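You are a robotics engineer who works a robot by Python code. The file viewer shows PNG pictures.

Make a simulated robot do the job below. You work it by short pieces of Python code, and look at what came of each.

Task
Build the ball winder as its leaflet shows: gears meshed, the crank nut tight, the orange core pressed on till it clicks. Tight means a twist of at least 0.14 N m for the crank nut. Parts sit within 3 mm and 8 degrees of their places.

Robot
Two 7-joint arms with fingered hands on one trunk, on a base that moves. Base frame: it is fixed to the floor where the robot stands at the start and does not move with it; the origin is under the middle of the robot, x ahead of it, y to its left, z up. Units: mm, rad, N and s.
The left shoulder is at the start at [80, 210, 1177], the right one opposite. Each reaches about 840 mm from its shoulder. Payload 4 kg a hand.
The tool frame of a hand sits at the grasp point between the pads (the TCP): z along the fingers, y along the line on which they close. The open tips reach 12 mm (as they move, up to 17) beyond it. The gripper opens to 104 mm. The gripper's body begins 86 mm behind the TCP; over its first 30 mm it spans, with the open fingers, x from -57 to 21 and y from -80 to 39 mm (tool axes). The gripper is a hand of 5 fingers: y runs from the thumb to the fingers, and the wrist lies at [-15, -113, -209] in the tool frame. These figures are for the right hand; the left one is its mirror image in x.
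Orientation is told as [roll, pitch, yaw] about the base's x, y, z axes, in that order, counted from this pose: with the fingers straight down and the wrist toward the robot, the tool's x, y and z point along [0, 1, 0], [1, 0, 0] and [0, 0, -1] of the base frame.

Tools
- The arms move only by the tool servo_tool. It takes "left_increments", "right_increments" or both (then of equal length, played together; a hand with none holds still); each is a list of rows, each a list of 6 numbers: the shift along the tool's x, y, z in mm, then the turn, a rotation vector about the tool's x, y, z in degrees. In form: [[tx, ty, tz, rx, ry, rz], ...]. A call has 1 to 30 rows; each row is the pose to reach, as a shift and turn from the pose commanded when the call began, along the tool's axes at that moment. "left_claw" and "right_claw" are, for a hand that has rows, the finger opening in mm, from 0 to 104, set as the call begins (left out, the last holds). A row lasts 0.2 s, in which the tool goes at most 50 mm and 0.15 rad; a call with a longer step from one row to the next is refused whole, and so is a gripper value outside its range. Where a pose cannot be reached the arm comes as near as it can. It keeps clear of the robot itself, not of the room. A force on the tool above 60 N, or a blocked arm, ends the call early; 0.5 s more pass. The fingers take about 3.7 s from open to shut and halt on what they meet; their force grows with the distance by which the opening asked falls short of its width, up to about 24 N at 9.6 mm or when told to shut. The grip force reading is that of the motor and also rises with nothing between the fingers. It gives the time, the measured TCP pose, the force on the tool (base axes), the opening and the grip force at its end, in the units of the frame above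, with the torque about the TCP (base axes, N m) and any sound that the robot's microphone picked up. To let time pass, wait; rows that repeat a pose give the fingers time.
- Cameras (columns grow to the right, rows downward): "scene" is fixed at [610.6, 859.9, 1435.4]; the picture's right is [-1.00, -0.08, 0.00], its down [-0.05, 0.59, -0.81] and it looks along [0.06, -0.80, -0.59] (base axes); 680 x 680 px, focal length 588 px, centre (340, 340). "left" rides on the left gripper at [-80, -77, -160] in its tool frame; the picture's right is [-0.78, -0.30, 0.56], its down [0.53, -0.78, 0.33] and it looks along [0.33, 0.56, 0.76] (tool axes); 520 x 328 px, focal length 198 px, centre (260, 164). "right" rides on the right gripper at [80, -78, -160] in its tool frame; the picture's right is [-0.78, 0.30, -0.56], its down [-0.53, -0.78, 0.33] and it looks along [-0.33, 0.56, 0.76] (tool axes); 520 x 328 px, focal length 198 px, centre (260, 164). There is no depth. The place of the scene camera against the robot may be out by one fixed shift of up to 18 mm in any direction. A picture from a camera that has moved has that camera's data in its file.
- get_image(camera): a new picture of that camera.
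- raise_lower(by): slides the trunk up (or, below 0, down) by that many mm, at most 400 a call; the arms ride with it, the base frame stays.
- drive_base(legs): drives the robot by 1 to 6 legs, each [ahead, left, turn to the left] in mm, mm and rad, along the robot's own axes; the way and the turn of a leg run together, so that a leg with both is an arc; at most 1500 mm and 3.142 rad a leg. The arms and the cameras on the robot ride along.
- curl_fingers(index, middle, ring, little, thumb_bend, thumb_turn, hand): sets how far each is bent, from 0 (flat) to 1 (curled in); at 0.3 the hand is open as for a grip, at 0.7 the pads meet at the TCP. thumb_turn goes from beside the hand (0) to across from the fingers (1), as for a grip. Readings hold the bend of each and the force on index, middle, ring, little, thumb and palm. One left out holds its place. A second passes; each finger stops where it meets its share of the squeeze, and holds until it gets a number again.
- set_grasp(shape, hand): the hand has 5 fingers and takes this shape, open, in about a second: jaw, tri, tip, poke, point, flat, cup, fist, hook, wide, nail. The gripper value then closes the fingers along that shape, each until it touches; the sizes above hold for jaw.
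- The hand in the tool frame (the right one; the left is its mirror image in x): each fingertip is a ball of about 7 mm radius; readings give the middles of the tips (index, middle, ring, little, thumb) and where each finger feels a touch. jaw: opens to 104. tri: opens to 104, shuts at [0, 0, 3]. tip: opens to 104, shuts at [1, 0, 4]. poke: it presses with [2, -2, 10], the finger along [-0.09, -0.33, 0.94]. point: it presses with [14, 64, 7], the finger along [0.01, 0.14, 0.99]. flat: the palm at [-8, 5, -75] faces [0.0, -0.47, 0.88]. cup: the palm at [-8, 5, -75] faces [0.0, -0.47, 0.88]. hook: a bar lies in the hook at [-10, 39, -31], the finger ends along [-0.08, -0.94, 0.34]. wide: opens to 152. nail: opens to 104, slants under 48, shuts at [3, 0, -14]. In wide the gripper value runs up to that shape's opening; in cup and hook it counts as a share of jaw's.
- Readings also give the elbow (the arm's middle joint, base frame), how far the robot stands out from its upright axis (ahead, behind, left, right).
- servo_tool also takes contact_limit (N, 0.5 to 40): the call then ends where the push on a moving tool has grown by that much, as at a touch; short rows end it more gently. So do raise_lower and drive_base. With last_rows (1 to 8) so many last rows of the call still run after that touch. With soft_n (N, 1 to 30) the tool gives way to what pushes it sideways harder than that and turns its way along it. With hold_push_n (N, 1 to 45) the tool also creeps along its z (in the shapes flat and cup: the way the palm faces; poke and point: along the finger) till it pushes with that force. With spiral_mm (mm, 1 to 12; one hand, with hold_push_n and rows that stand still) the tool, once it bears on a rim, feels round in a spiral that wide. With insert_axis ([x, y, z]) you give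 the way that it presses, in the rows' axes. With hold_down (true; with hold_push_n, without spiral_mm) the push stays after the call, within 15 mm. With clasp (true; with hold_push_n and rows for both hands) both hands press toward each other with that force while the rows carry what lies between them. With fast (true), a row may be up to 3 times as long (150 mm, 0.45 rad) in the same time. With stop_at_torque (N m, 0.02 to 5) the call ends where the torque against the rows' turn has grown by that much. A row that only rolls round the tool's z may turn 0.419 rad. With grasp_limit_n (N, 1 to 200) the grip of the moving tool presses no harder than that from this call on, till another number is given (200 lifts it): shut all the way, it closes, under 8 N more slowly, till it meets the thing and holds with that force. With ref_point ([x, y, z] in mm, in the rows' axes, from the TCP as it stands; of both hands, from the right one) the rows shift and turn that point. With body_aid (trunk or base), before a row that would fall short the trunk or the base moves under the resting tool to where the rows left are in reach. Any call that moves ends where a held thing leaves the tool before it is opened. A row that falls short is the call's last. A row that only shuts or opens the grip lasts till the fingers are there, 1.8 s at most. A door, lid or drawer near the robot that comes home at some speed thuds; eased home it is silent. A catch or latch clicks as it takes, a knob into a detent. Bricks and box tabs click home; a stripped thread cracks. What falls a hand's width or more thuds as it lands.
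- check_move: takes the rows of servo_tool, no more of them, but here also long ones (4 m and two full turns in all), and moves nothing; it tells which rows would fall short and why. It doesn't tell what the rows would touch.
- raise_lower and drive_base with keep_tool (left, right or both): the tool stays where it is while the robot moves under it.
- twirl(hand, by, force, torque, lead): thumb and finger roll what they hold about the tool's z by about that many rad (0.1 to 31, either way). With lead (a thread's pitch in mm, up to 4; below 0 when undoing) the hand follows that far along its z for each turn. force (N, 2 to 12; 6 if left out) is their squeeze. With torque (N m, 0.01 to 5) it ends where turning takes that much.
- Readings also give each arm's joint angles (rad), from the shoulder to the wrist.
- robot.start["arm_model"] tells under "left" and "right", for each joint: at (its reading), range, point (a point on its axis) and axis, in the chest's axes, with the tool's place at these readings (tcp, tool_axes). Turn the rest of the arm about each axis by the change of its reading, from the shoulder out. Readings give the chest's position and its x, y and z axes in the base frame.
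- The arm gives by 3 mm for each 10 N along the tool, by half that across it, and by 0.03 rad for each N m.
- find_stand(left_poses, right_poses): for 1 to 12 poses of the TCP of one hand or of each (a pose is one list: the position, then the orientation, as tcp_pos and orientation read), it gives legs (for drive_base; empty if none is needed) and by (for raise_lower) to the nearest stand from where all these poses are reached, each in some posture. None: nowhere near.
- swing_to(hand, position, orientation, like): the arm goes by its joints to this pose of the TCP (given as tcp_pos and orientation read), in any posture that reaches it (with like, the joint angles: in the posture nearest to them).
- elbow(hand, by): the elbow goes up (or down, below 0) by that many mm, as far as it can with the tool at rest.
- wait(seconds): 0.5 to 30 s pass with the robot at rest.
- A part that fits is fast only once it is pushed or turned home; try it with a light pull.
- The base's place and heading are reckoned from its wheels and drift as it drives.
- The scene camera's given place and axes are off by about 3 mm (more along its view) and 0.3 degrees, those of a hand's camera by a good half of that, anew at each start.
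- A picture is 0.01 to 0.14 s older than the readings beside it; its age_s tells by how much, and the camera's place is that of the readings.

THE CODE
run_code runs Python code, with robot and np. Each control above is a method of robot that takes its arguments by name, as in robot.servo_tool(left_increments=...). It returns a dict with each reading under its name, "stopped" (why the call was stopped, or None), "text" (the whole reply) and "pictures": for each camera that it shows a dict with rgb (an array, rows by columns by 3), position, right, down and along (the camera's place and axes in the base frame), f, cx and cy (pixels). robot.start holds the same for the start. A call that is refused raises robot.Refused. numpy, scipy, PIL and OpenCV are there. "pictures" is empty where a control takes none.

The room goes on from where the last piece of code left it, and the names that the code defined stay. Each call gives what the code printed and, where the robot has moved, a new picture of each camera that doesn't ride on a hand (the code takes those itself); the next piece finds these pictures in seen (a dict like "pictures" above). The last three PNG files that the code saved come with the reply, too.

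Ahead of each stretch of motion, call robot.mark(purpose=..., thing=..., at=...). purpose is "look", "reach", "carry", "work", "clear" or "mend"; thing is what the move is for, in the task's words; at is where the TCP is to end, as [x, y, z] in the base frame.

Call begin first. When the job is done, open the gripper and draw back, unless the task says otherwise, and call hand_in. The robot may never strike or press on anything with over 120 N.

Request:
begin()

```text
The code runs in /workdir/runs/start0.
t: 0.0
left_tcp_pos: [369.3, 328.3, 1107.4]
left_orientation: [-0.002, 0.003, 0.001]
left_force: [1.2, 0.5, 0.6]
left_moment: [-0.01, 0.04, 0.01]
left_width: 103.6
left_grasp_force: 0.0
left_shape: jaw
left_bend: [0.3, 0.3, 0.3, 0.3, 0.3, 0.97]
left_finger forces: [0.0, 0.0, 0.0, 0.0, 0.0, 0.0]
left_fingertips: [[-6.2, 58.3, 3.4], [10.6, 59.6, 4.0], [27.8, 60.4, -0.1], [43.7, 57.2, -19.2], [-0.3, -59.5, 1.9]]
left_joint angles: [1.283, 1.276, -0.604, 2.117, 1.346, -2.012, 0.482]
left_elbow: [151.0, 484.5, 1075.4]
right_tcp_pos: [560.7, -20.3, 1063.7]
right_orientation: [-0.001, 0.003, 0.0]
right_force: [-0.1, 0.6, -0.2]
right_moment: [0.04, 0.01, 0.0]
right_width: 103.8
right_grasp_force: 0.2
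right_shape: jaw
right_bend: [0.3, 0.3, 0.3, 0.3, 0.3, 0.97]
right_finger forces: [0.0, 0.1, 0.0, 0.1, 0.1, 0.0]
right_fingertips: [[6.1, 57.8, 3.3], [-10.9, 58.3, 4.4], [-27.5, 58.5, 0.7], [-42.8, 56.7, -18.9], [-0.4, -59.3, 1.8]]
right_joint angles: [-0.499, 1.07, 0.082, 1.485, -0.354, -1.925, 0.206]
right_elbow: [300.7, -86.8, 1014.4]
trunk travel left (down, up): [-552.0, 288.0]
robot x, y, heading: [-0.1, 1.1, -0.003]
stands out: [637.0, 270.0, 559.0, 296.0]
chest position: [3.5, 1.2, 1175.6]
chest axes: [[1.0, 0.0, -0.0024], [0.0, 1.0, -0.0014], [0.0024, 0.0014, 1.0]]
at 0 s; pictures: scene
```

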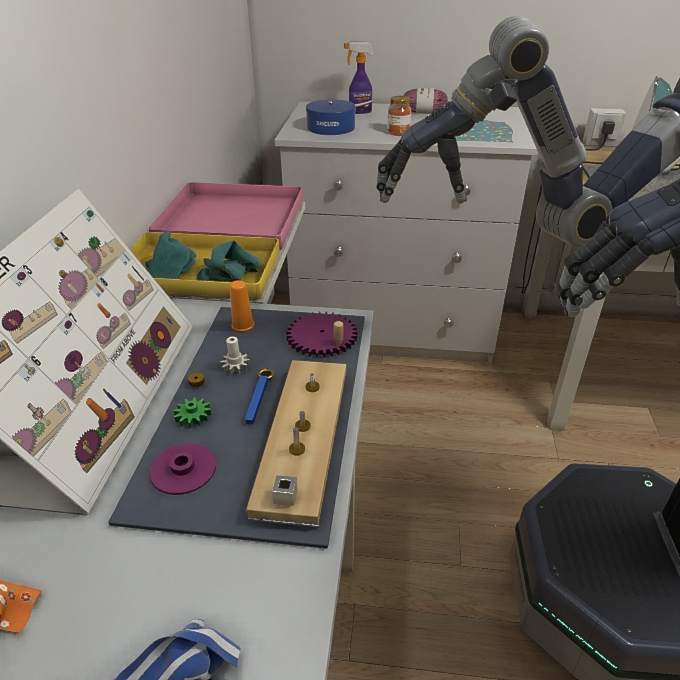

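```python
from PIL import Image
import json
print(robot.start.keys())
print(robot.start['arm_model'])
def save(rgb,name,scale=1,crop=None):
    im=Image.fromarray(np.asarray(rgb).astype(np.uint8))
    if crop: im=im.crop(crop)
    if scale!=1: im=im.resize((int(im.width*scale),int(im.height*scale)),Image.LANCZOS)
    im.save(name)
S=robot.get_image(camera='scene')['pictures']['scene']
L=robot.get_image(camera='left')['pictures']['left']
R=robot.get_image(camera='right')['pictures']['right']
for p in (S,L,R): print({k:v for k,v in p.items() if k!='rgb'})
save(S['rgb'],'s.png',4,(0,180,200,520))
save(L['rgb'],'l.png',2.5)
save(R['rgb'],'r.png',2.5)
```

```text
dict_keys(['stopped', 'text', 't', 'left_tcp_pos', 'left_orientation', 'left_force', 'left_moment', 'left_width', 'left_grasp_force', 'left_shape', 'left_bend', 'left_finger forces', 'left_fingertips', 'left_joint angles', 'left_elbow', 'right_tcp_pos', 'right_orientation', 'right_force', 'right_moment', 'right_width', 'right_grasp_force', 'right_shape', 'right_bend', 'right_finger forces', 'right_fingertips', 'right_joint angles', 'right_elbow', 'trunk travel left (down, up)', 'robot x, y, heading', 'stands out', 'chest position', 'chest axes', 'pictures', 'arm_model'])
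{'left': {'at': [1.28352, 1.27653, -0.60388, 2.11708, 1.34547, -2.01289, 0.48223], 'range': [[-1.8675, 1.8675], [-1.15192, 2.16421], [-2.56563, 2.56563], [0.03491, 2.56563], [-2.86234, 2.86234], [-2.00713, 2.00713], [-3.00197, 3.00197]], 'point': [[77.0, 208.2, 70.6], [77.2, 208.3, 0.6], [101.7, 291.0, -25.3], [146.6, 482.4, -101.6], [172.1, 425.7, -25.8], [249.6, 340.1, 142.3], [291.9, 340.2, 86.5]], 'axis': [[-0.0024, -0.0014, 1.0], [0.959, -0.2834, 0.0019], [-0.2719, -0.9182, 0.2881], [0.744, -0.3905, -0.5422], [-0.3802, 0.4199, -0.8241], [-0.3693, -0.8858, -0.281], [-0.6038, -0.0011, 0.7972]], 'slides': [False, False, False, False, False, False, False], 'tcp': [363.6, 325.4, -66.6], 'tool_axes': [[-0.0005, 1.0, 0.001], [1.0, 0.0005, 0.0025], [0.0025, 0.001, -1.0]]}, 'right': {'at': [-0.49916, 1.07041, 0.08238, 1.48458, -0.35378, -1.9244, 0.20595], 'range': [[-1.8675, 1.8675], [-1.15192, 2.16421], [-2.56563, 2.56563], [0.03491, 2.56563], [-2.86234, 2.86234], [-2.00713, 2.00713], [-3.00197, 3.00197]], 'point': [[77.0, -211.8, 70.0], [77.2, -211.7, 0.0], [146.6, -173.8, -43.0], [299.5, -88.6, -160.7], [335.0, -78.3, -69.9], [441.5, -39.4, 99.7], [483.8, -39.3, 43.9]], 'axis': [[0.0024, 0.0014, -1.0], [0.4788, -0.8779, -0.0001], [0.7714, 0.4207, -0.4773], [0.4426, -0.8938, -0.0725], [0.5219, 0.191, 0.8313], [0.1625, -0.979, 0.1229], [0.6048, 0.0004, -0.7963]], 'slides': [False, False, False, False, False, False, False], 'tcp': [555.7, -24.3, -109.1], 'tool_axes': [[0.0003, 1.0, 0.0007], [1.0, -0.0003, 0.0038], [0.0038, 0.0007, -1.0]]}}
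{'position': array([ 610.6,  859.9, 1435.4]), 'right': array([-0.9968, -0.0799,  0.    ]), 'down': array([-0.0474,  0.5911, -0.8052]), 'along': array([ 0.0644, -0.8027, -0.593 ]), 'f': 587.8, 'cx': 340.0, 'cy': 340.0, 'age_s': 0.103}
{'position': array([ 292.2,  247.7, 1265.8]), 'right': array([-0.2982, -0.7769, -0.5545]), 'down': array([-0.7772,  0.5349, -0.3314]), 'along': array([ 0.554 ,  0.3321, -0.7633]), 'f': 197.9, 'cx': 260.0, 'cy': 164.0, 'age_s': 0.025}
{'position': array([ 483.4,   58.9, 1224.9]), 'right': array([ 0.2968, -0.7747,  0.5584]), 'down': array([-0.7774, -0.5356, -0.3299]), 'along': array([ 0.5546, -0.3362, -0.7612]), 'f': 197.9, 'cx': 260.0, 'cy': 164.0, 'age_s': 0.028}
at 0 s; pictures: s.png, l.png, r.png
```

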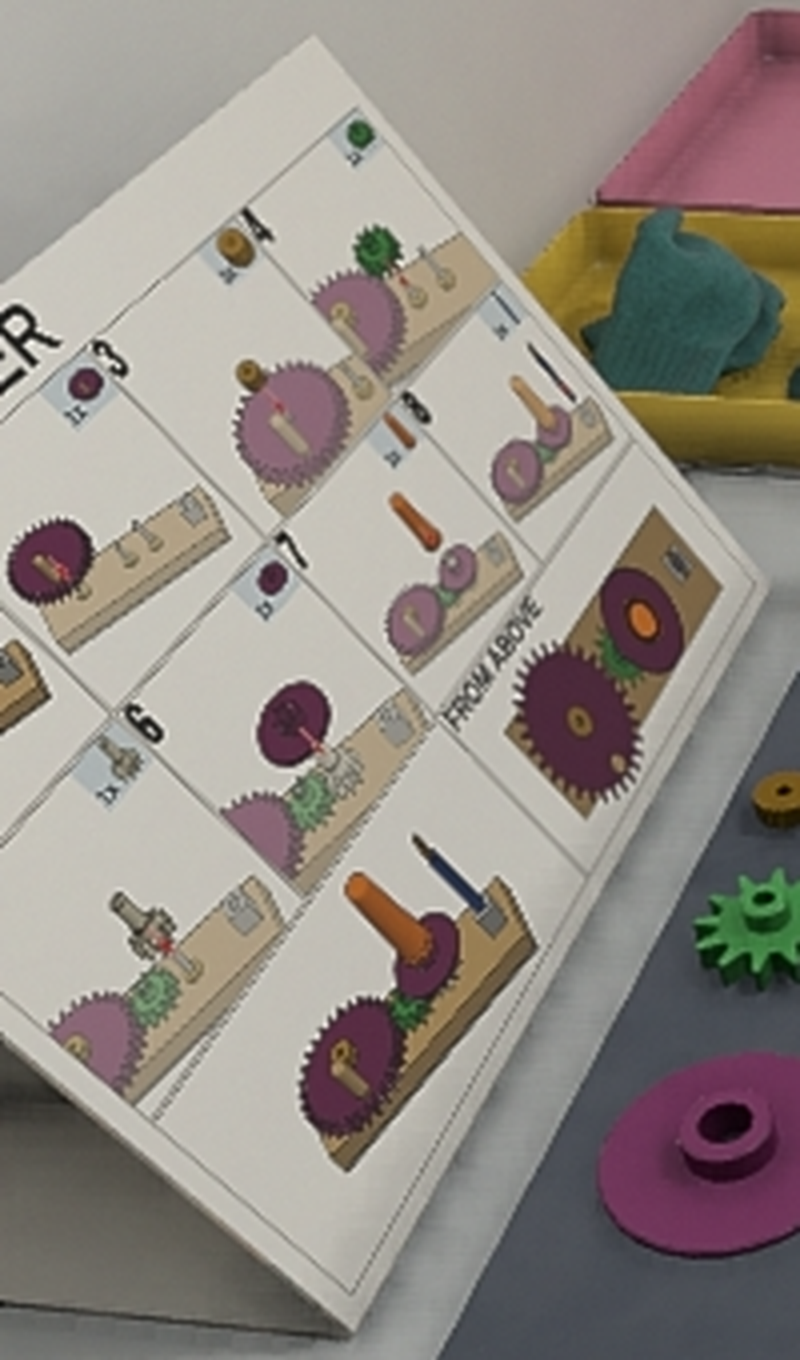

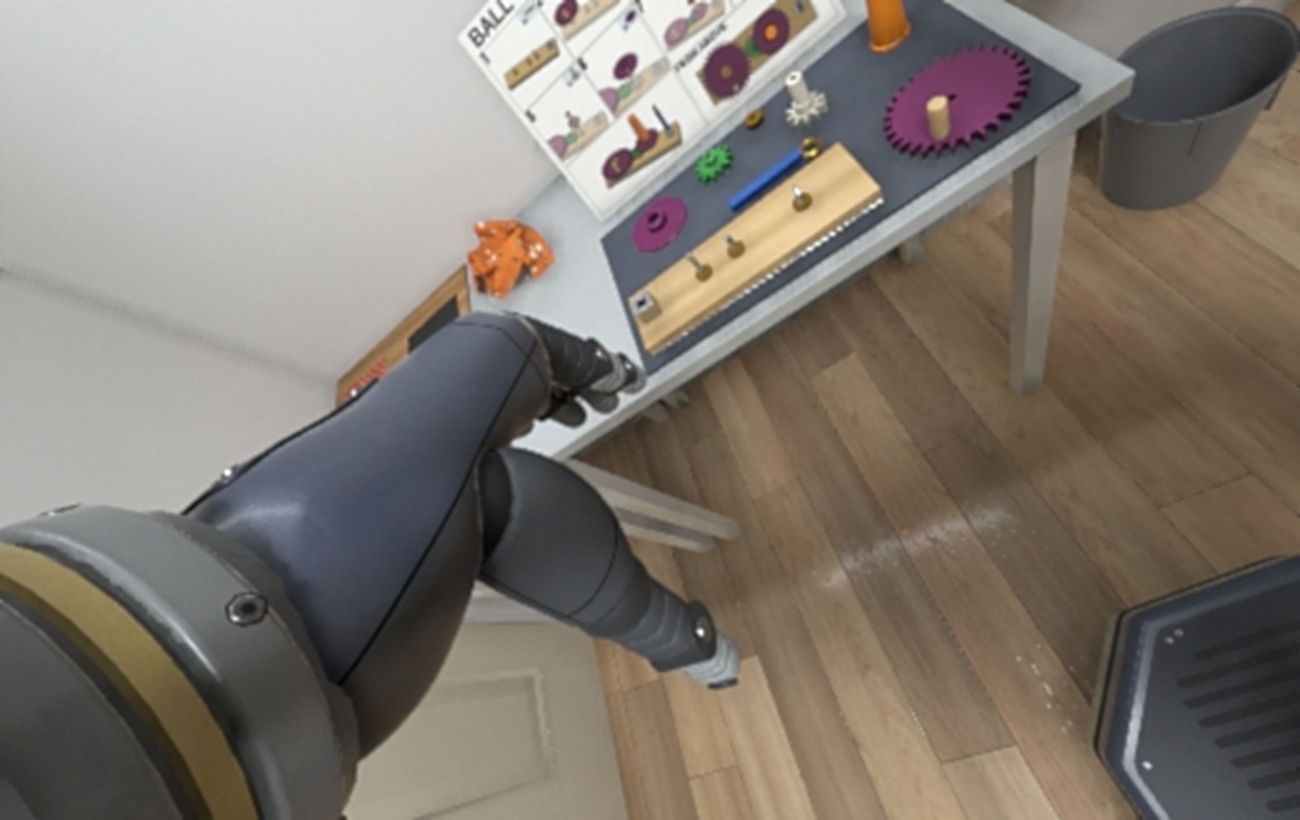

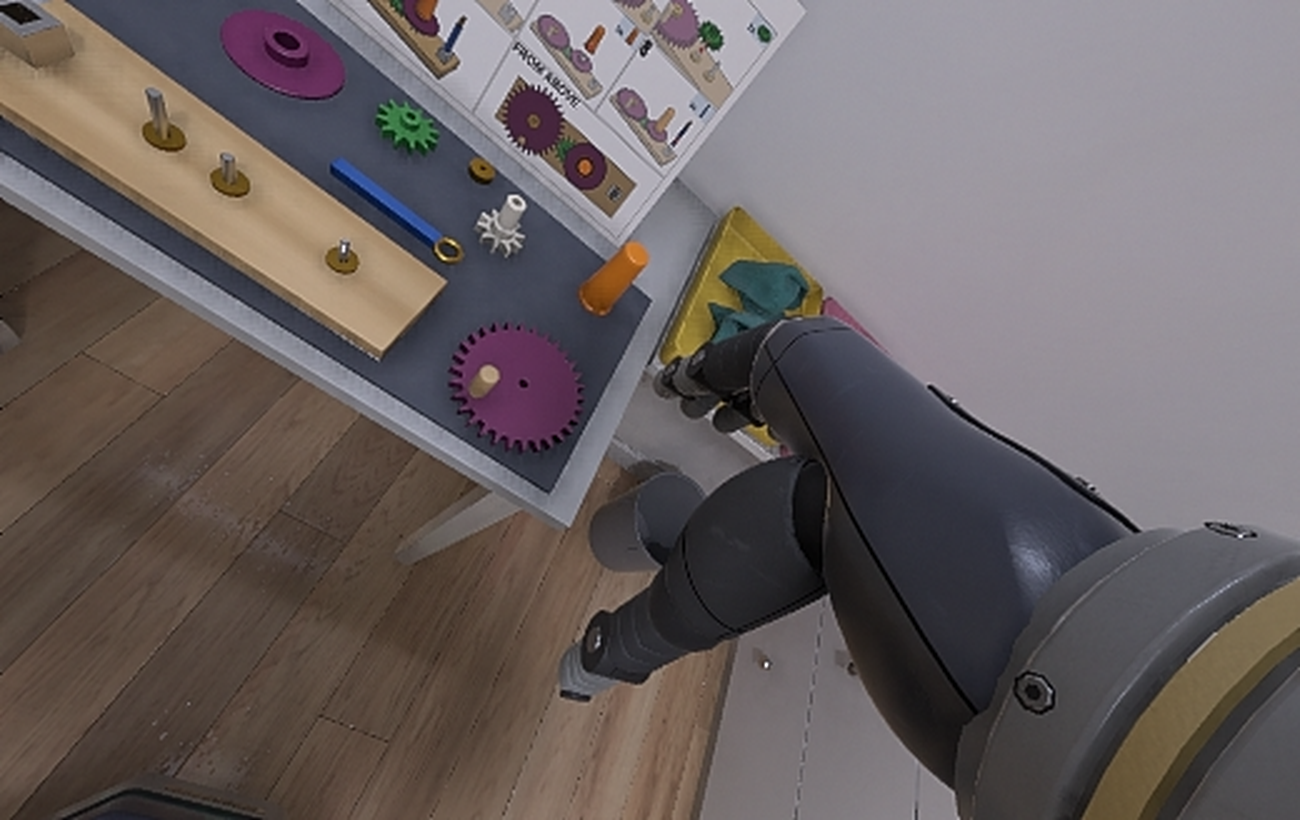

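```python
import cv2
def grab(cam,n=6):
    ps=[robot.get_image(camera=cam)['pictures'][cam] for _ in range(n)]
    p=dict(ps[-1]); p['rgb']=np.mean([np.asarray(q['rgb'],float) for q in ps],0)
    return p
S0=grab('scene',10);L0=grab('left',10);R0=grab('right',10)
from PIL import ImageDraw
def zoom(p,box,scale,name,grid=10,pts=None,gain=1.0):
    rgb=np.clip(np.asarray(p['rgb'],float)*gain,0,255).astype(np.uint8)
    im=Image.fromarray(rgb).crop(box).resize((int((box[2]-box[0])*scale),int((box[3]-box[1])*scale)),Image.BICUBIC)
    d=ImageDraw.Draw(im)
    if grid:
        for x in range((box[0]//grid+1)*grid,box[2],grid):
            X=(x-box[0])*scale; d.line([X,0,X,6],fill=(255,255,0)); d.text((X+2,6),str(x),fill=(255,255,0))
        for y in range((box[1]//grid+1)*grid,box[3],grid):
            Y=(y-box[1])*scale; d.line([0,Y,6,Y],fill=(255,255,0)); d.text((8,Y-4),str(y),fill=(255,255,0))
    if pts is not None:
        for (u,v) in pts:
            X=(u-box[0])*scale;Y=(v-box[1])*scale
            d.ellipse([X-1.2,Y-1.2,X+1.2,Y+1.2],fill=(0,255,255))
    im.save(name)
zoom(S0,(210,270,380,440),7,'a.png')
zoom(S0,(135,360,335,545),6,'b.png')
# rectify leaflet
src=np.float32([[79,189],[192,326],[88,513],[-70,365]])
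print('ok')
```

```text
ok
at 0 s; pictures: a.png, b.png
```

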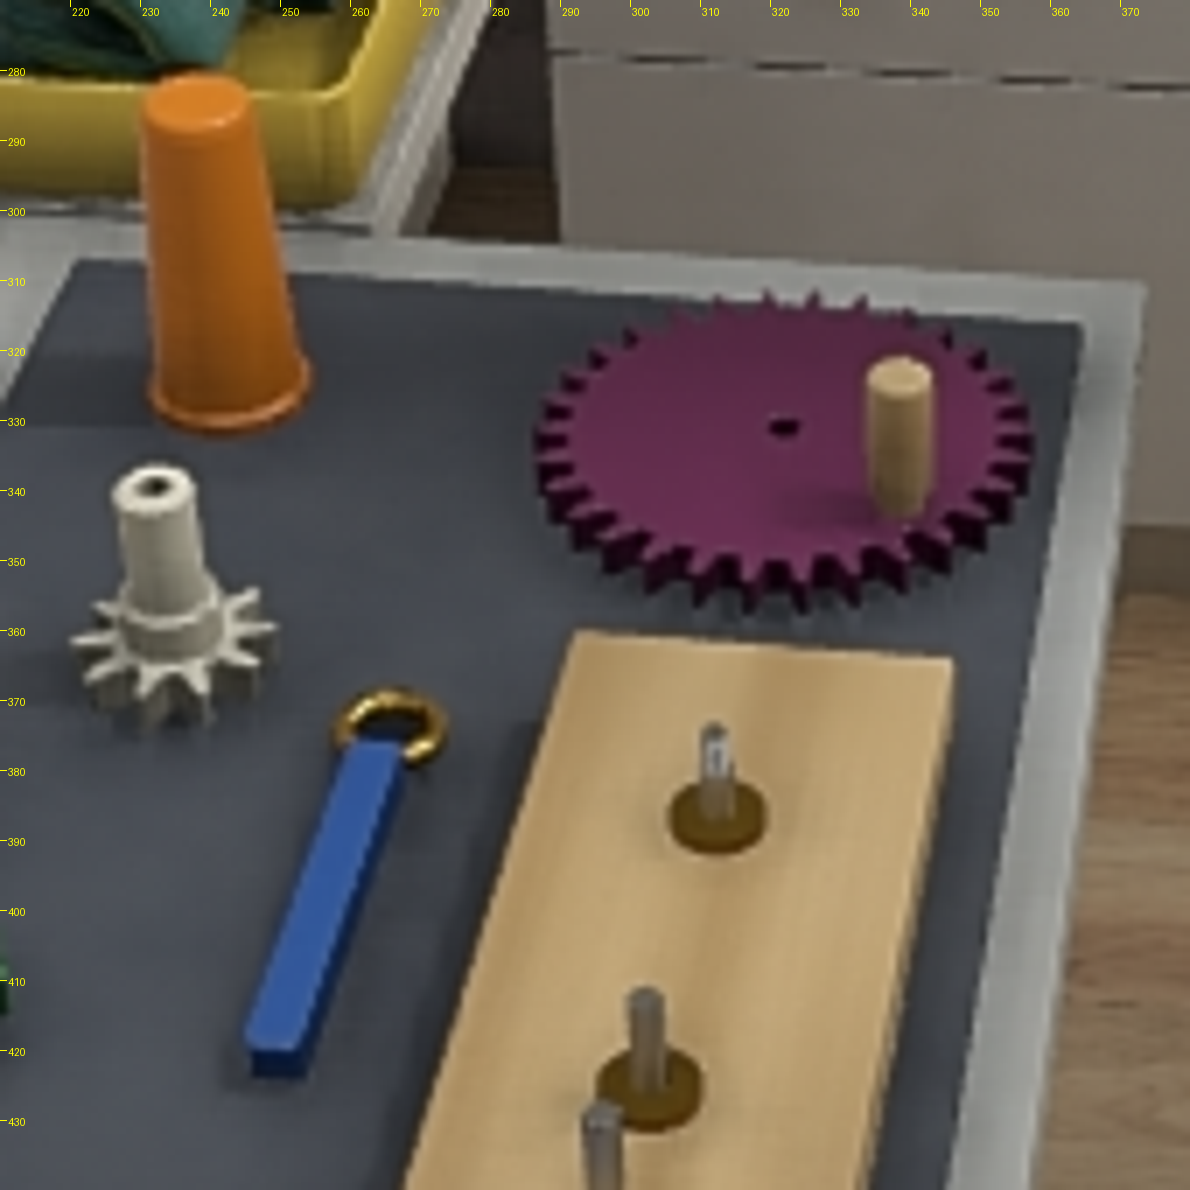

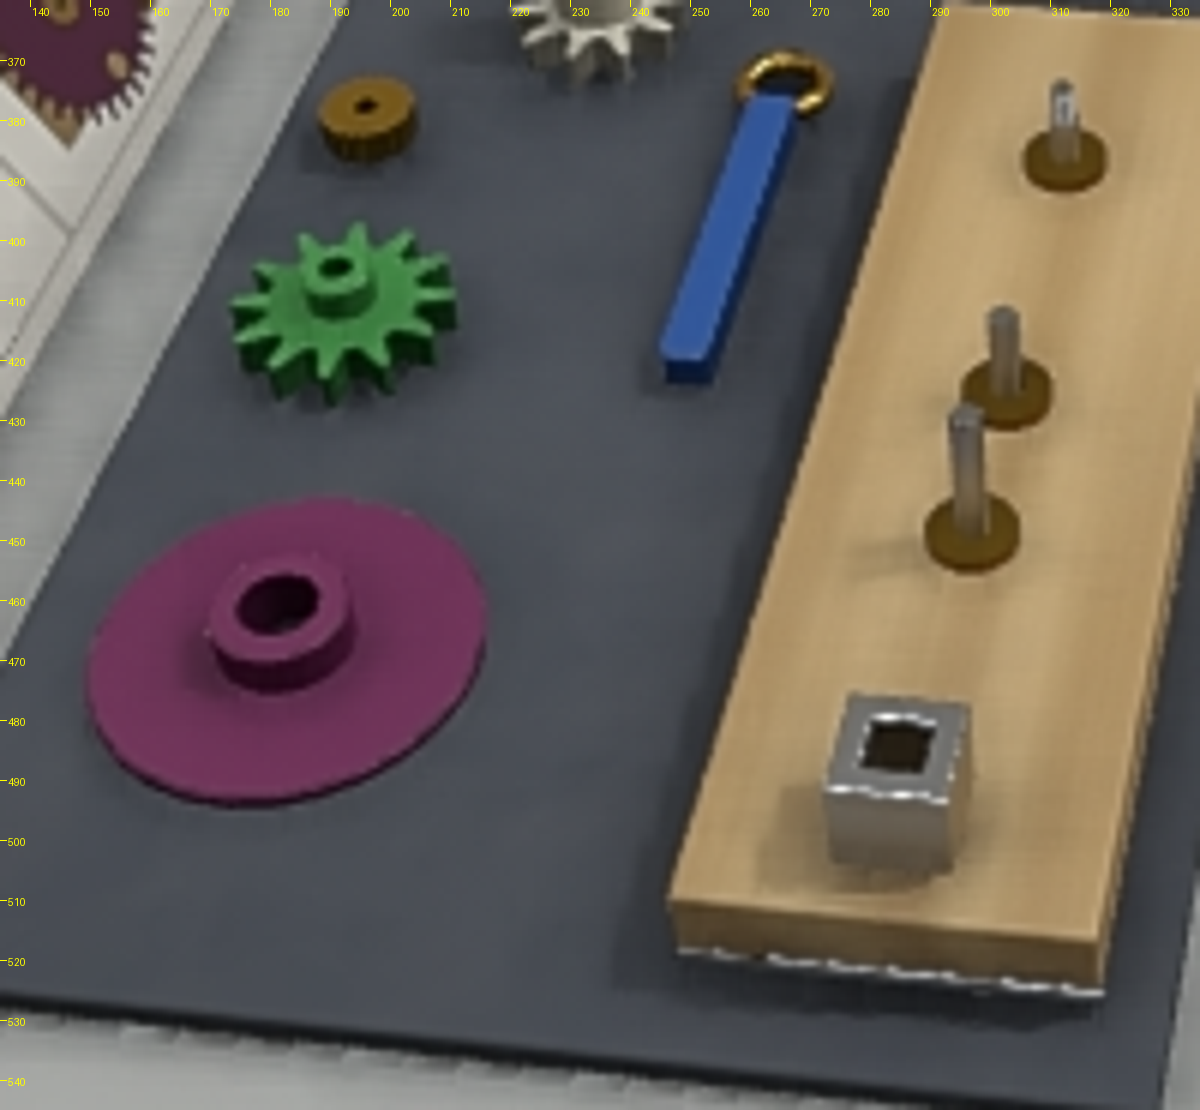

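```python
zoom(R0,(0,0,150,120),9,'a.png',gain=1.3)
zoom(R0,(125,30,275,210),7,'b.png',gain=1.3)
zoom(L0,(230,0,440,160),7,'c.png')
```

```text
at 0 s; pictures: a.png, b.png, c.png
```

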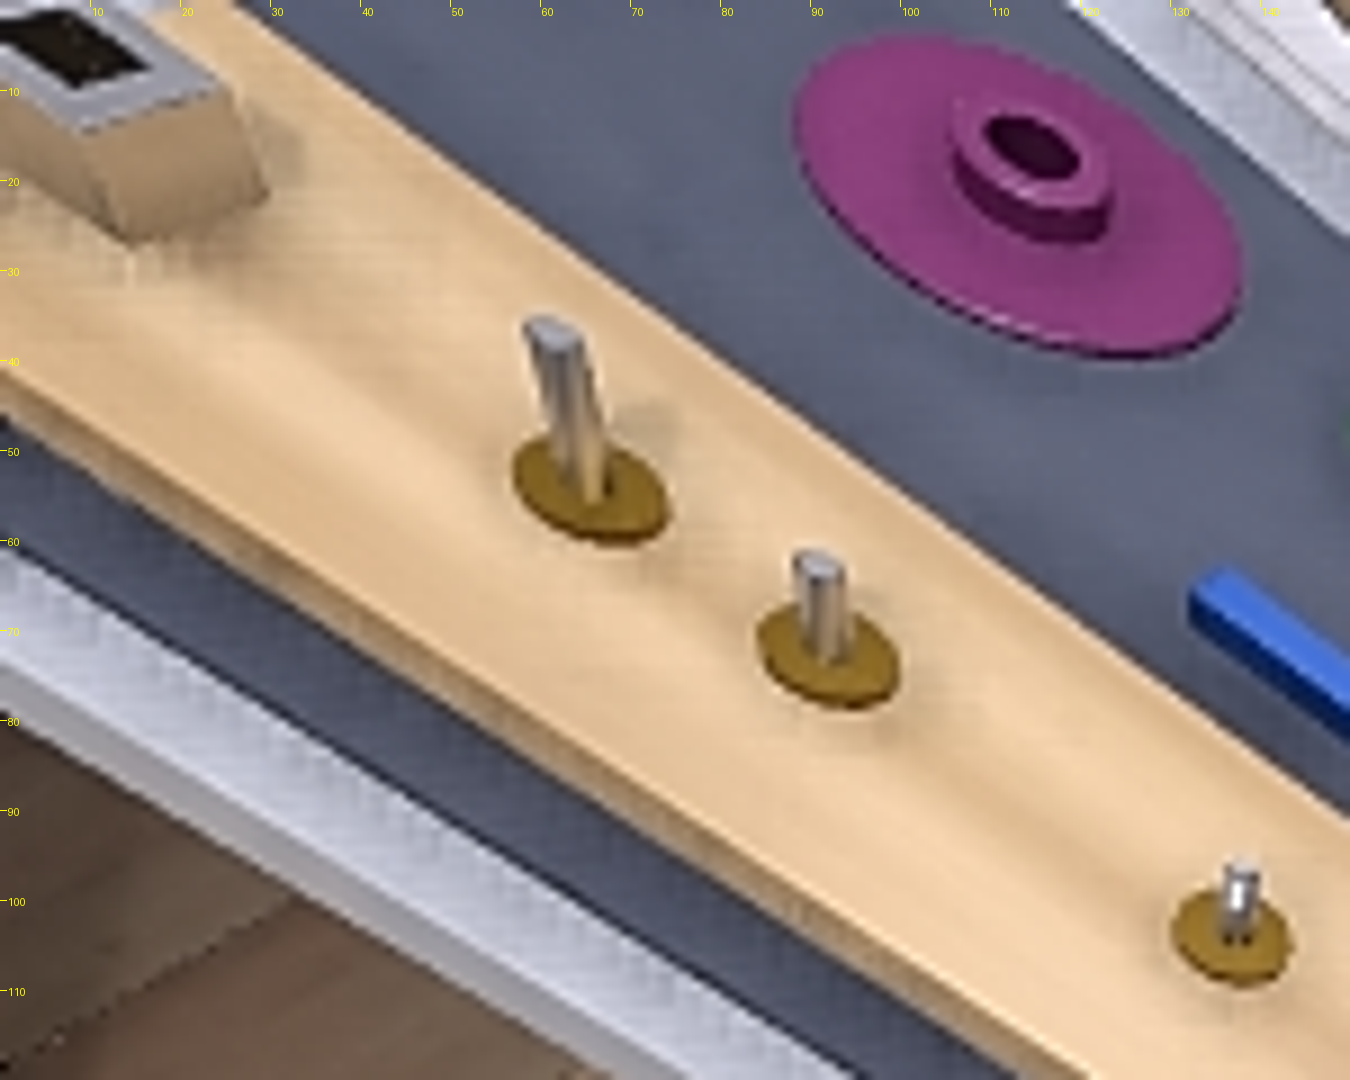

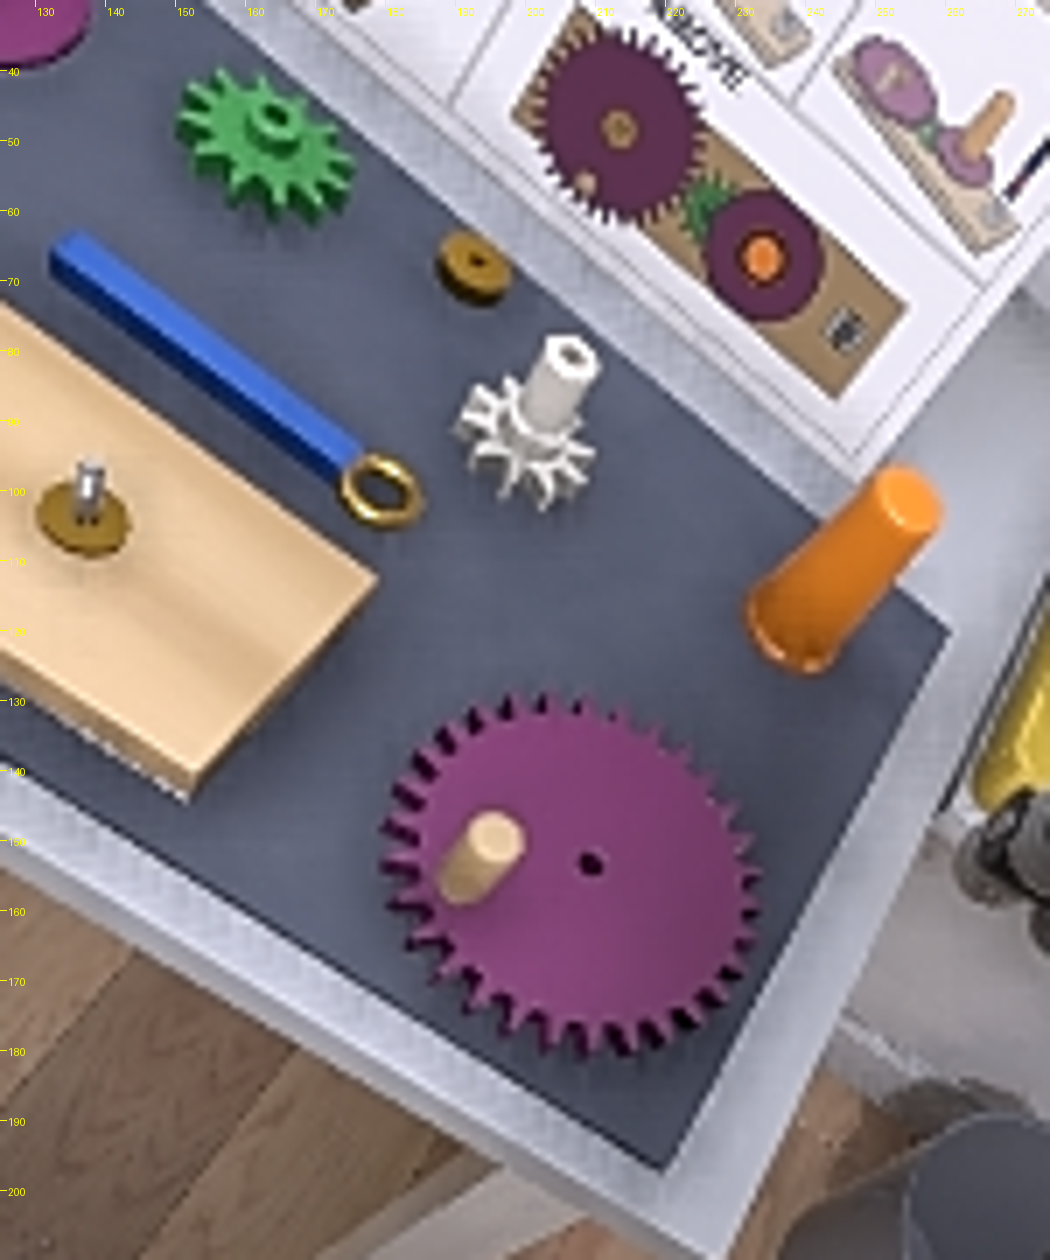

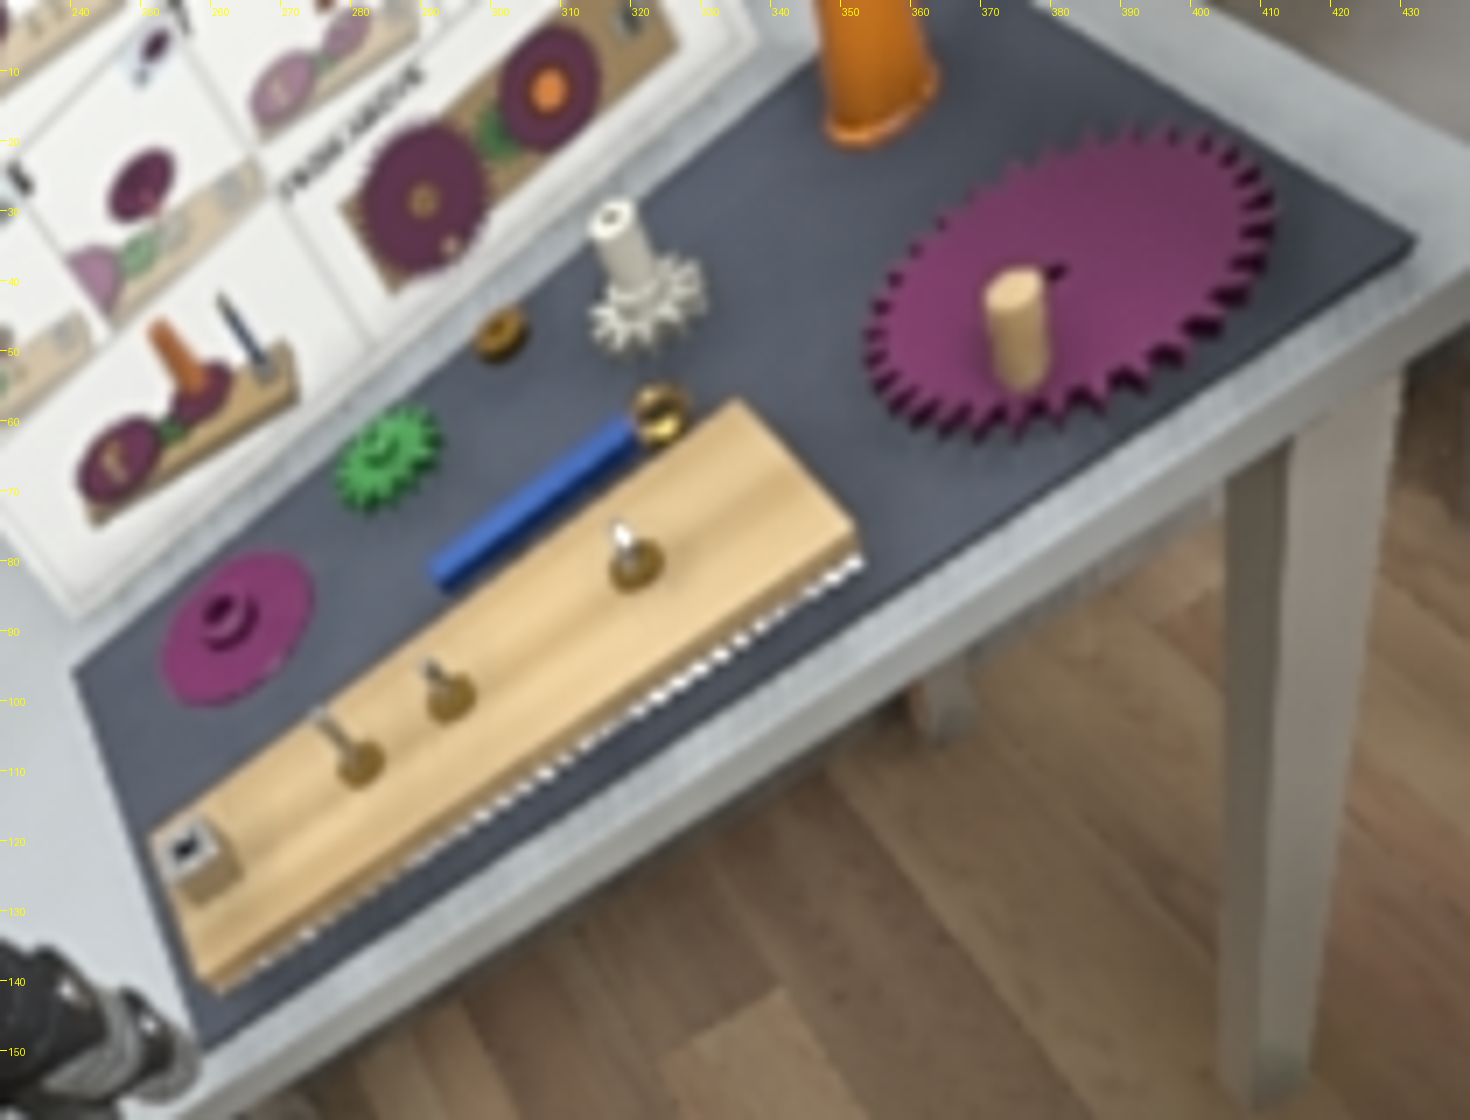

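```python
from scipy.optimize import least_squares
from scipy.spatial.transform import Rotation as Rot
np.set_printoptions(precision=2,suppress=True,linewidth=160)
def camR(p):
    M=np.array([p['right'],p['down'],p['along']],float).T
    U,_,Vt=np.linalg.svd(M); return U@Vt
def proj(p,X):
    c=(np.asarray(X,float)-p['position'])@camR(p)
    return np.stack([p['cx']+p['f']*c[...,0]/c[...,2],p['cy']+p['f']*c[...,1]/c[...,2]],-1)
def ray(p,uv):
    d=camR(p)@np.array([(uv[0]-p['cx'])/p['f'],(uv[1]-p['cy'])/p['f'],1]); return d/np.linalg.norm(d)
def onz(p,uv,z):
    d=ray(p,uv); return p['position']+d*(z-p['position'][2])/d[2]
def adj(p,dp,dr):
    q=dict(p); Rr=Rot.from_rotvec(dr).as_matrix()@camR(p)
    q['position']=np.asarray(p['position'])+dp; q['right'],q['down'],q['along']=Rr.T; return q
def tri(obs):
    A=np.zeros((3,3));b=np.zeros(3)
    for p,uv in obs:
        d=ray(p,uv);M=np.eye(3)-np.outer(d,d);A+=M;b+=M@p['position']
    return np.linalg.solve(A,b)
OS=dict(bighole=(322.0,331.0),handle=(338.4,323.7),core=(238.1,284.6),white=(232.0,339.6),ring=(265.9,373.9),bc1=(292.1,360.1),bc2=(346.1,364.1),w1=(312.4,386.5),p1=(312.0,374.1),w2=(302.9,425.1),p2=(302.1,412.1),m1=(221.1,307),m2=(364.9,316.3),nut=(196.2,377.5),green=(191,404.5),disc=(181.3,460.7),w3=(297,448.3),p3=(295.8,429.2),sock=(284.7,484.2),bc3=(246.3,509.5),bc4=(318.7,516.8))
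OR=dict(disc=(114.6,16.3),p3=(61.4,36.9),w3=(65.6,54.2),p2=(90.9,62.8),w2=(92,72.5),p1=(138,96.2),w1=(136.9,103.8),green=(164.3,47.3),nut=(193.1,67.3),white=(206.6,80.9),core=(254.9,101.3),bighole=(209.4,153.3),handle=(195.9,149.4),ring=(179.4,100),bc1=(179,112.6),bc2=(152.4,140.1),m1=(260.7,120),m2=(219.7,197.1))
OL=dict(bighole=(380.6,38.9),handle=(374.7,41),white=(317.3,31),nut=(301.3,47),green=(284.6,64),disc=(261.7,87.4),w1=(320.9,80.6),w2=(294.3,99.7),w3=(281.4,109.1),sock=(256.4,121.3),bc1=(335.4,56.9),bc2=(352.3,74.7))
names=[k for k in OS if (k in OR or k in OL)]
def cams(x): return adj(S0,x[0:3],x[3:6]),adj(R0,x[6:9],x[9:12]),adj(L0,x[12:15],x[15:18])
def res(x):
    cs=cams(x);P=x[18:].reshape(-1,3);r=[]
    for c,O,s in zip(cs,(OS,OR,OL),(0.3,0.3,0.4)):
        for i,k in enumerate(names):
            if k in O: r+=list((proj(c,P[i])-O[k])/s)
    r+=list(x[0:3]/10)+list(x[3:6]/0.004)+list(x[6:9]/1.5)+list(x[9:12]/0.003)+list(x[12:15]/1.5)+list(x[15:18]/0.003)
    return np.array(r)
P0=[tri([(c,O[k]) for c,O in zip((S0,R0,L0),(OS,OR,OL)) if k in O]) for k in names]
sol=least_squares(res,np.r_[np.zeros(18),np.ravel(P0)])
print(sol.cost,sol.x[:18].reshape(6,3)*np.array([1,1000]*3)[:,None])
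PT=dict(zip(names,sol.x[18:].reshape(-1,3)))
for k in names: print(k,PT[k])
Sc,Rc,Lc=cams(sol.x)
for k in('bc3','bc4'):print(k,onz(Sc,OS[k],PT['bc1'][2]))
```

```text
9.869641430154752 [[ 7.69 -8.64 -5.14]
 [-0.3   1.03  0.29]
 [ 0.67  0.33 -0.31]
 [-0.08  0.33  0.43]
 [-0.84 -0.13  0.43]
 [ 0.11 -1.3  -0.67]]
bighole [717.3   10.64 827.31]
handle [685.55  41.58 866.15]
core [864.69 -10.95 902.39]
white [852.44 104.28 869.03]
ring [796.32 129.04 821.71]
bc1 [755.33 110.67 838.22]
bc2 [666.98 115.26 839.4 ]
w1 [714.28 176.56 841.49]
p1 [714.21 176.64 866.07]
w2 [717.83 260.49 841.83]
p2 [717.93 260.11 866.35]
m1 [920.67 -72.38 813.1 ]
m2 [644.15 -58.53 816.03]
nut [903.53 153.65 827.38]
green [889.99 224.35 834.28]
disc [874.18 328.94 830.02]
w3 [719.96 304.78 841.53]
p3 [720.07 304.73 877.61]
sock [723.08 384.22 862.57]
bc3 [768.19 406.7  838.22]
bc4 [678.95 410.15 838.22]
at 0 s; pictures: none, as the robot has not moved
```

```python
# leaflet corners
br=tri([(Sc,(192.3,326.5)),(Rc,(246.5,98.5)),(Lc,(338.5,5.5))])
tr=tri([(Sc,(78.7,189)),(Rc,(322,4.5))])
bl=tri([(Sc,(88,513.5)),(Lc,(240.5,88.5))])
print(br,tr,bl)
def rect(p,O,ex,ey,w,h,s,gain=1):
    xs,ys=np.meshgrid((np.arange(int(w*s))+.5)/s,(np.arange(int(h*s))+.5)/s)
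    X=np.asarray(O)+xs[...,None]*np.asarray(ex)+ys[...,None]*np.asarray(ey)
    uv=(proj(p,X)-0.5).astype(np.float32)
    return np.clip(gain*cv2.remap(np.asarray(p['rgb'],np.float32),uv[...,0],uv[...,1],cv2.INTER_CUBIC),0,255).astype(np.uint8)
ex=br-bl;W=np.linalg.norm(ex);ex/=W;ey=br-tr;H=np.linalg.norm(ey);ey/=H
LF=(tr-ex*W,ex,ey,W,H)
print(W,H)
save(rect(Sc,*LF,3.2),'a.png');save(rect(Rc,*LF,3.2,1.2),'b.png');save(rect(Lc,*LF,2),'c.png')
```

```text
[957.26  -5.28 813.48] [1106.57  -12.36 1067.5 ] [975.08 407.47 812.69]
413.13790071572146 294.74256600789073
at 0 s; pictures: a.png, b.png, c.png
```

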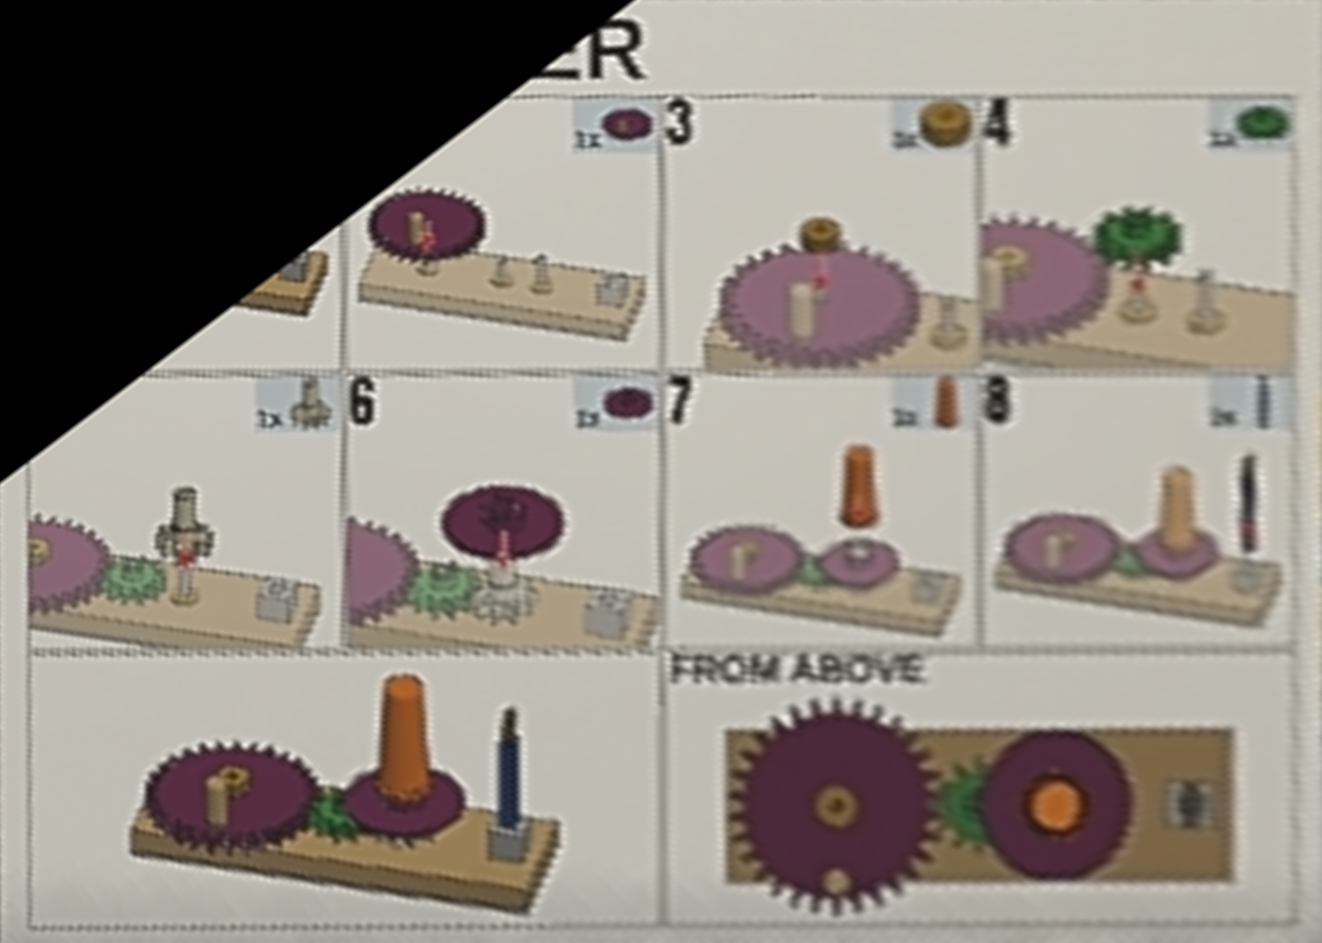

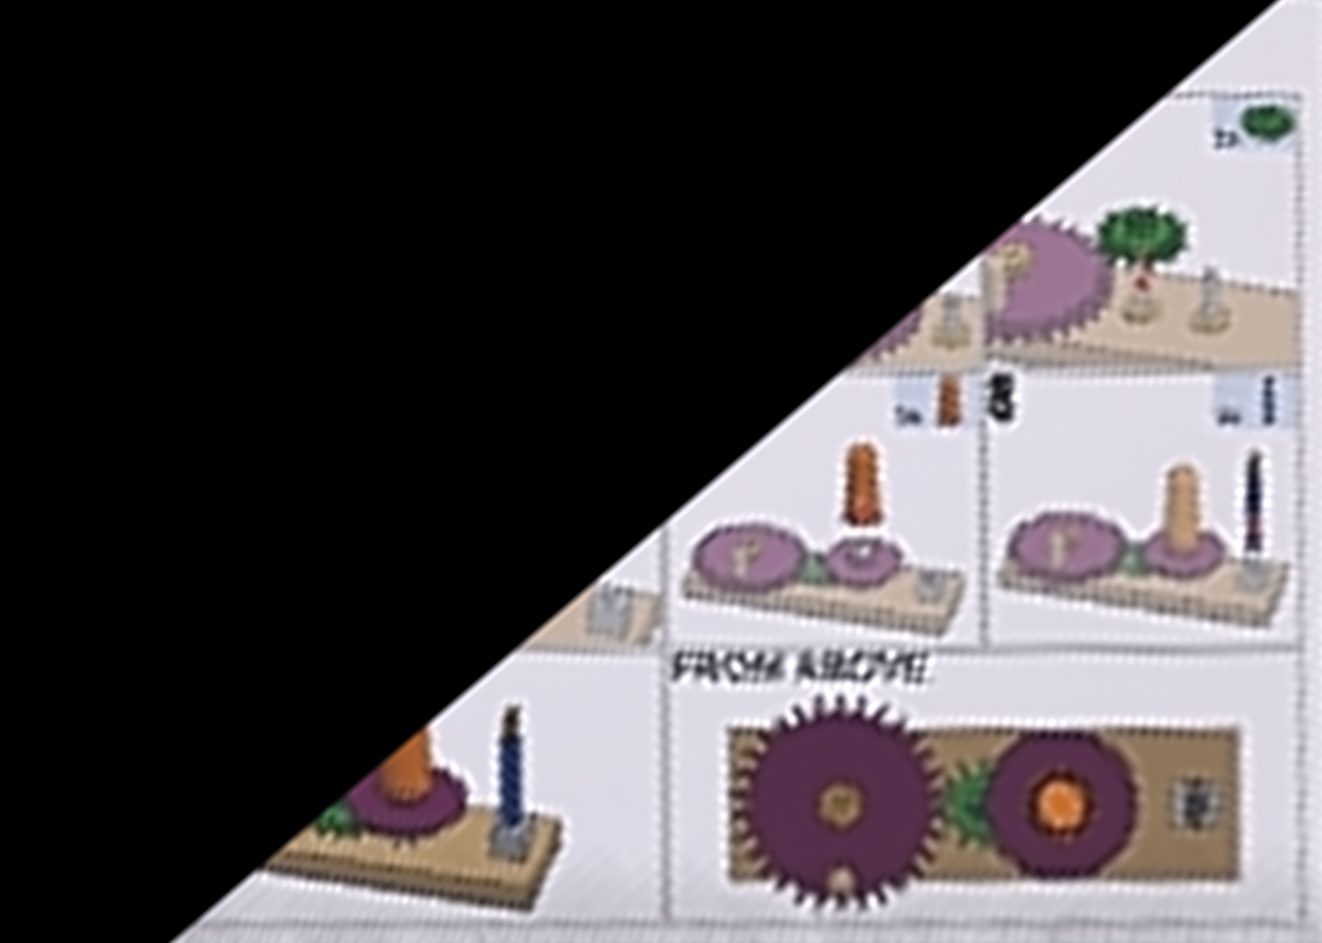

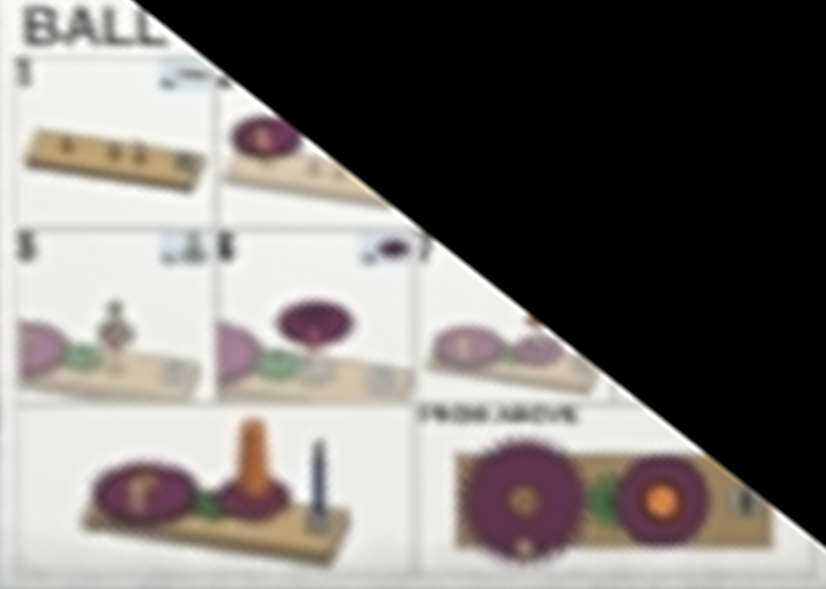

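```python
def top(p,c,z,half,s,gain=1.2,grid=10,circ=None):
    # view from above: up=+x, left=+y
    im=Image.fromarray(rect(p,[c[0]+half,c[1]+half,z],[0,-1,0],[-1,0,0],2*half,2*half,s,gain))
    d=ImageDraw.Draw(im)
    n=int(half//grid)
    for i in range(-n,n+1):
        for j in range(-n,n+1):
            X=(half+i*grid)*s;Y=(half+j*grid)*s
            d.ellipse([X-1,Y-1,X+1,Y+1],fill=(255,0,0) if i==j==0 else (0,255,255))
    for r in (circ or []):
        for a in np.arange(0,6.28,0.15):
            X=(half+r*np.cos(a))*s;Y=(half+r*np.sin(a))*s; d.ellipse([X-.6,Y-.6,X+.6,Y+.6],fill=(255,255,0))
    return im
def sheet(ims,cols,name):
    w=max(i.width for i in ims);h=max(i.height for i in ims)
    o=Image.new('RGB',(w*cols,h*((len(ims)+cols-1)//cols)))
    for k,i in enumerate(ims): o.paste(i,(k%cols*w,k//cols*h))
    o.save(name)
ks=['handle','nut','green','white','disc','core','p1','p3','sock','ring']
sheet([top(c,PT[k],PT[k][2],25,6) for kk in (ks[:5],ks[5:]) for c in (Sc,Rc) for k in kk],5,'a.png')
sheet([top(c,PT['bighole'],827.3,75,4) for c in (Sc,Rc)]+[top(c,(797,185),826,75,4) for c in (Sc,Rc)],2,'b.png')
AM=robot.start['arm_model']
def fk(h,q):
    m=AM[h];Rm=np.eye(3);t=np.zeros(3);pts=[]
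    for i in range(7):
        a=np.array(m['axis'][i]);p=np.array(m['point'][i])
        pts.append(Rm@p+t)
        Ri=Rot.from_rotvec(a/np.linalg.norm(a)*(q[i]-m['at'][i])).as_matrix()
        t=t+Rm@(p-Ri@p);Rm=Rm@Ri
    return Rm@np.array(m['tcp'])+t,Rm@np.array(m['tool_axes']).T,pts
R00=np.array([[0,1,0],[1,0,0],[0,0,-1.]]).T
def RT(rpy): return Rot.from_euler('xyz',rpy).as_matrix()@R00
def RPY(Rm): return Rot.from_matrix(Rm@R00.T).as_euler('xyz')
def ik(h,pos,Rm,stand,q0=None):
    x,y,th,dz=stand;Rb=Rot.from_euler('z',th).as_matrix()
    pc=Rb.T@(np.array(pos)-[x,y,1175.6+dz])-[3.5,0,0];Rc_=Rb.T@Rm
    rg=np.array(AM[h]['range']);mid=rg.mean(1);hw=(rg[:,1]-rg[:,0])/2
    def f(q):
        p,Rr,_=fk(h,q);return np.r_[p-pc,300*Rot.from_matrix(Rr@Rc_.T).as_rotvec(),1.0*((q-mid)/hw)**3]
    s=least_squares(f,np.clip(AM[h]['at'] if q0 is None else q0,rg[:,0]+.02,rg[:,1]-.02),bounds=(rg[:,0],rg[:,1]),max_nfev=60)
    el=Rb@fk(h,s.x)[2][3]+[x,y,1175.6+dz]
    return s.x,np.linalg.norm(s.fun[:6]),np.min(hw-abs(s.x-mid)),el
D=np.radians
tests=[('right','handle',(685,42,850),(0,0,-44)),('right','gearpl',(682,207,890),(0,0,-44)),('right','gearpl',(676,199,890),(0,0,-20)),('right','nut',(903,154,826),(0,0,30)),('right','nutpl',(714,177,870),(0,0,40)),('right','green',(890,224,835),(0,0,30)),('right','greenpl',(718,260,865),(0,0,30)),('right','white',(852,104,860),(0,0,30)),('right','disc',(874,329,830),(0,0,30)),('right','core',(865,-11,890),(0,0,30)),('right','corepl',(720,305,990),(0,0,30)),('left','bar',(797,160,824),(30,0,0)),('left','barpl',(723,384,950),(-60,0,0))]
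for stand in [(250,120,0.3,0)]:
    for h,n,p,o in tests:
        q,e,m,el=ik(h,p,RT(D(o)),stand);print(n,q,round(e,1),round(m,2),el)
```

```text
handle [-1.24  0.24  0.96  2.01 -0.87 -1.84  0.98] 0.1 0.17 [372.14   1.81 881.58]
gearpl [-1.38  0.83  1.    1.57 -1.37 -1.73  1.1 ] 0.1 0.27 [346.   152.55 966.21]
gearpl [-1.36  0.58  0.84  1.8  -1.04 -1.73  0.76] 0.0 0.28 [358.58  93.6  918.28]
nut [ 0.13  0.66 -0.26  1.23  0.23 -1.23 -0.1 ] 0.0 0.78 [554.44 -35.19 927.53]
nutpl [-0.4   0.28  0.18  1.94  0.06 -1.58 -0.16] 0.0 0.42 [433.18 -15.11 881.94]
green [ 0.01  0.73 -0.33  1.16  0.17 -1.22  0.09] 0.0 0.79 [567.12 -11.67 940.18]
greenpl [-0.75  0.43  0.31  1.73 -0.25 -1.5   0.14] 0.0 0.5 [435.49  37.93 895.42]
white [-0.03  0.52  0.11  1.56  0.13 -1.46 -0.29] 0.0 0.54 [510.35 -14.46 905.44]
disc [-0.45  0.86  0.15  0.89 -0.19 -1.11  0.11] 0.0 0.86 [542.28  89.33 965.98]
core [ 0.06  0.62  0.42  1.59  0.16 -1.65 -0.64] 0.0 0.36 [538.89 -13.24 920.68]
corepl [-0.91  0.86  0.44  1.64 -0.5  -1.75  0.  ] 0.0 0.26 [455.9  146.09 967.47]
bar [-0.44  1.09 -1.28  0.88  0.21 -1.49  0.87] 0.0 0.51 [ 525.54  324.36 1032.24]
barpl [ 0.88  0.75 -0.97  1.39  1.62 -1.22  0.14] 0.0 0.79 [322.98 530.16 949.89]
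at 0 s; pictures: a.png, b.png
```

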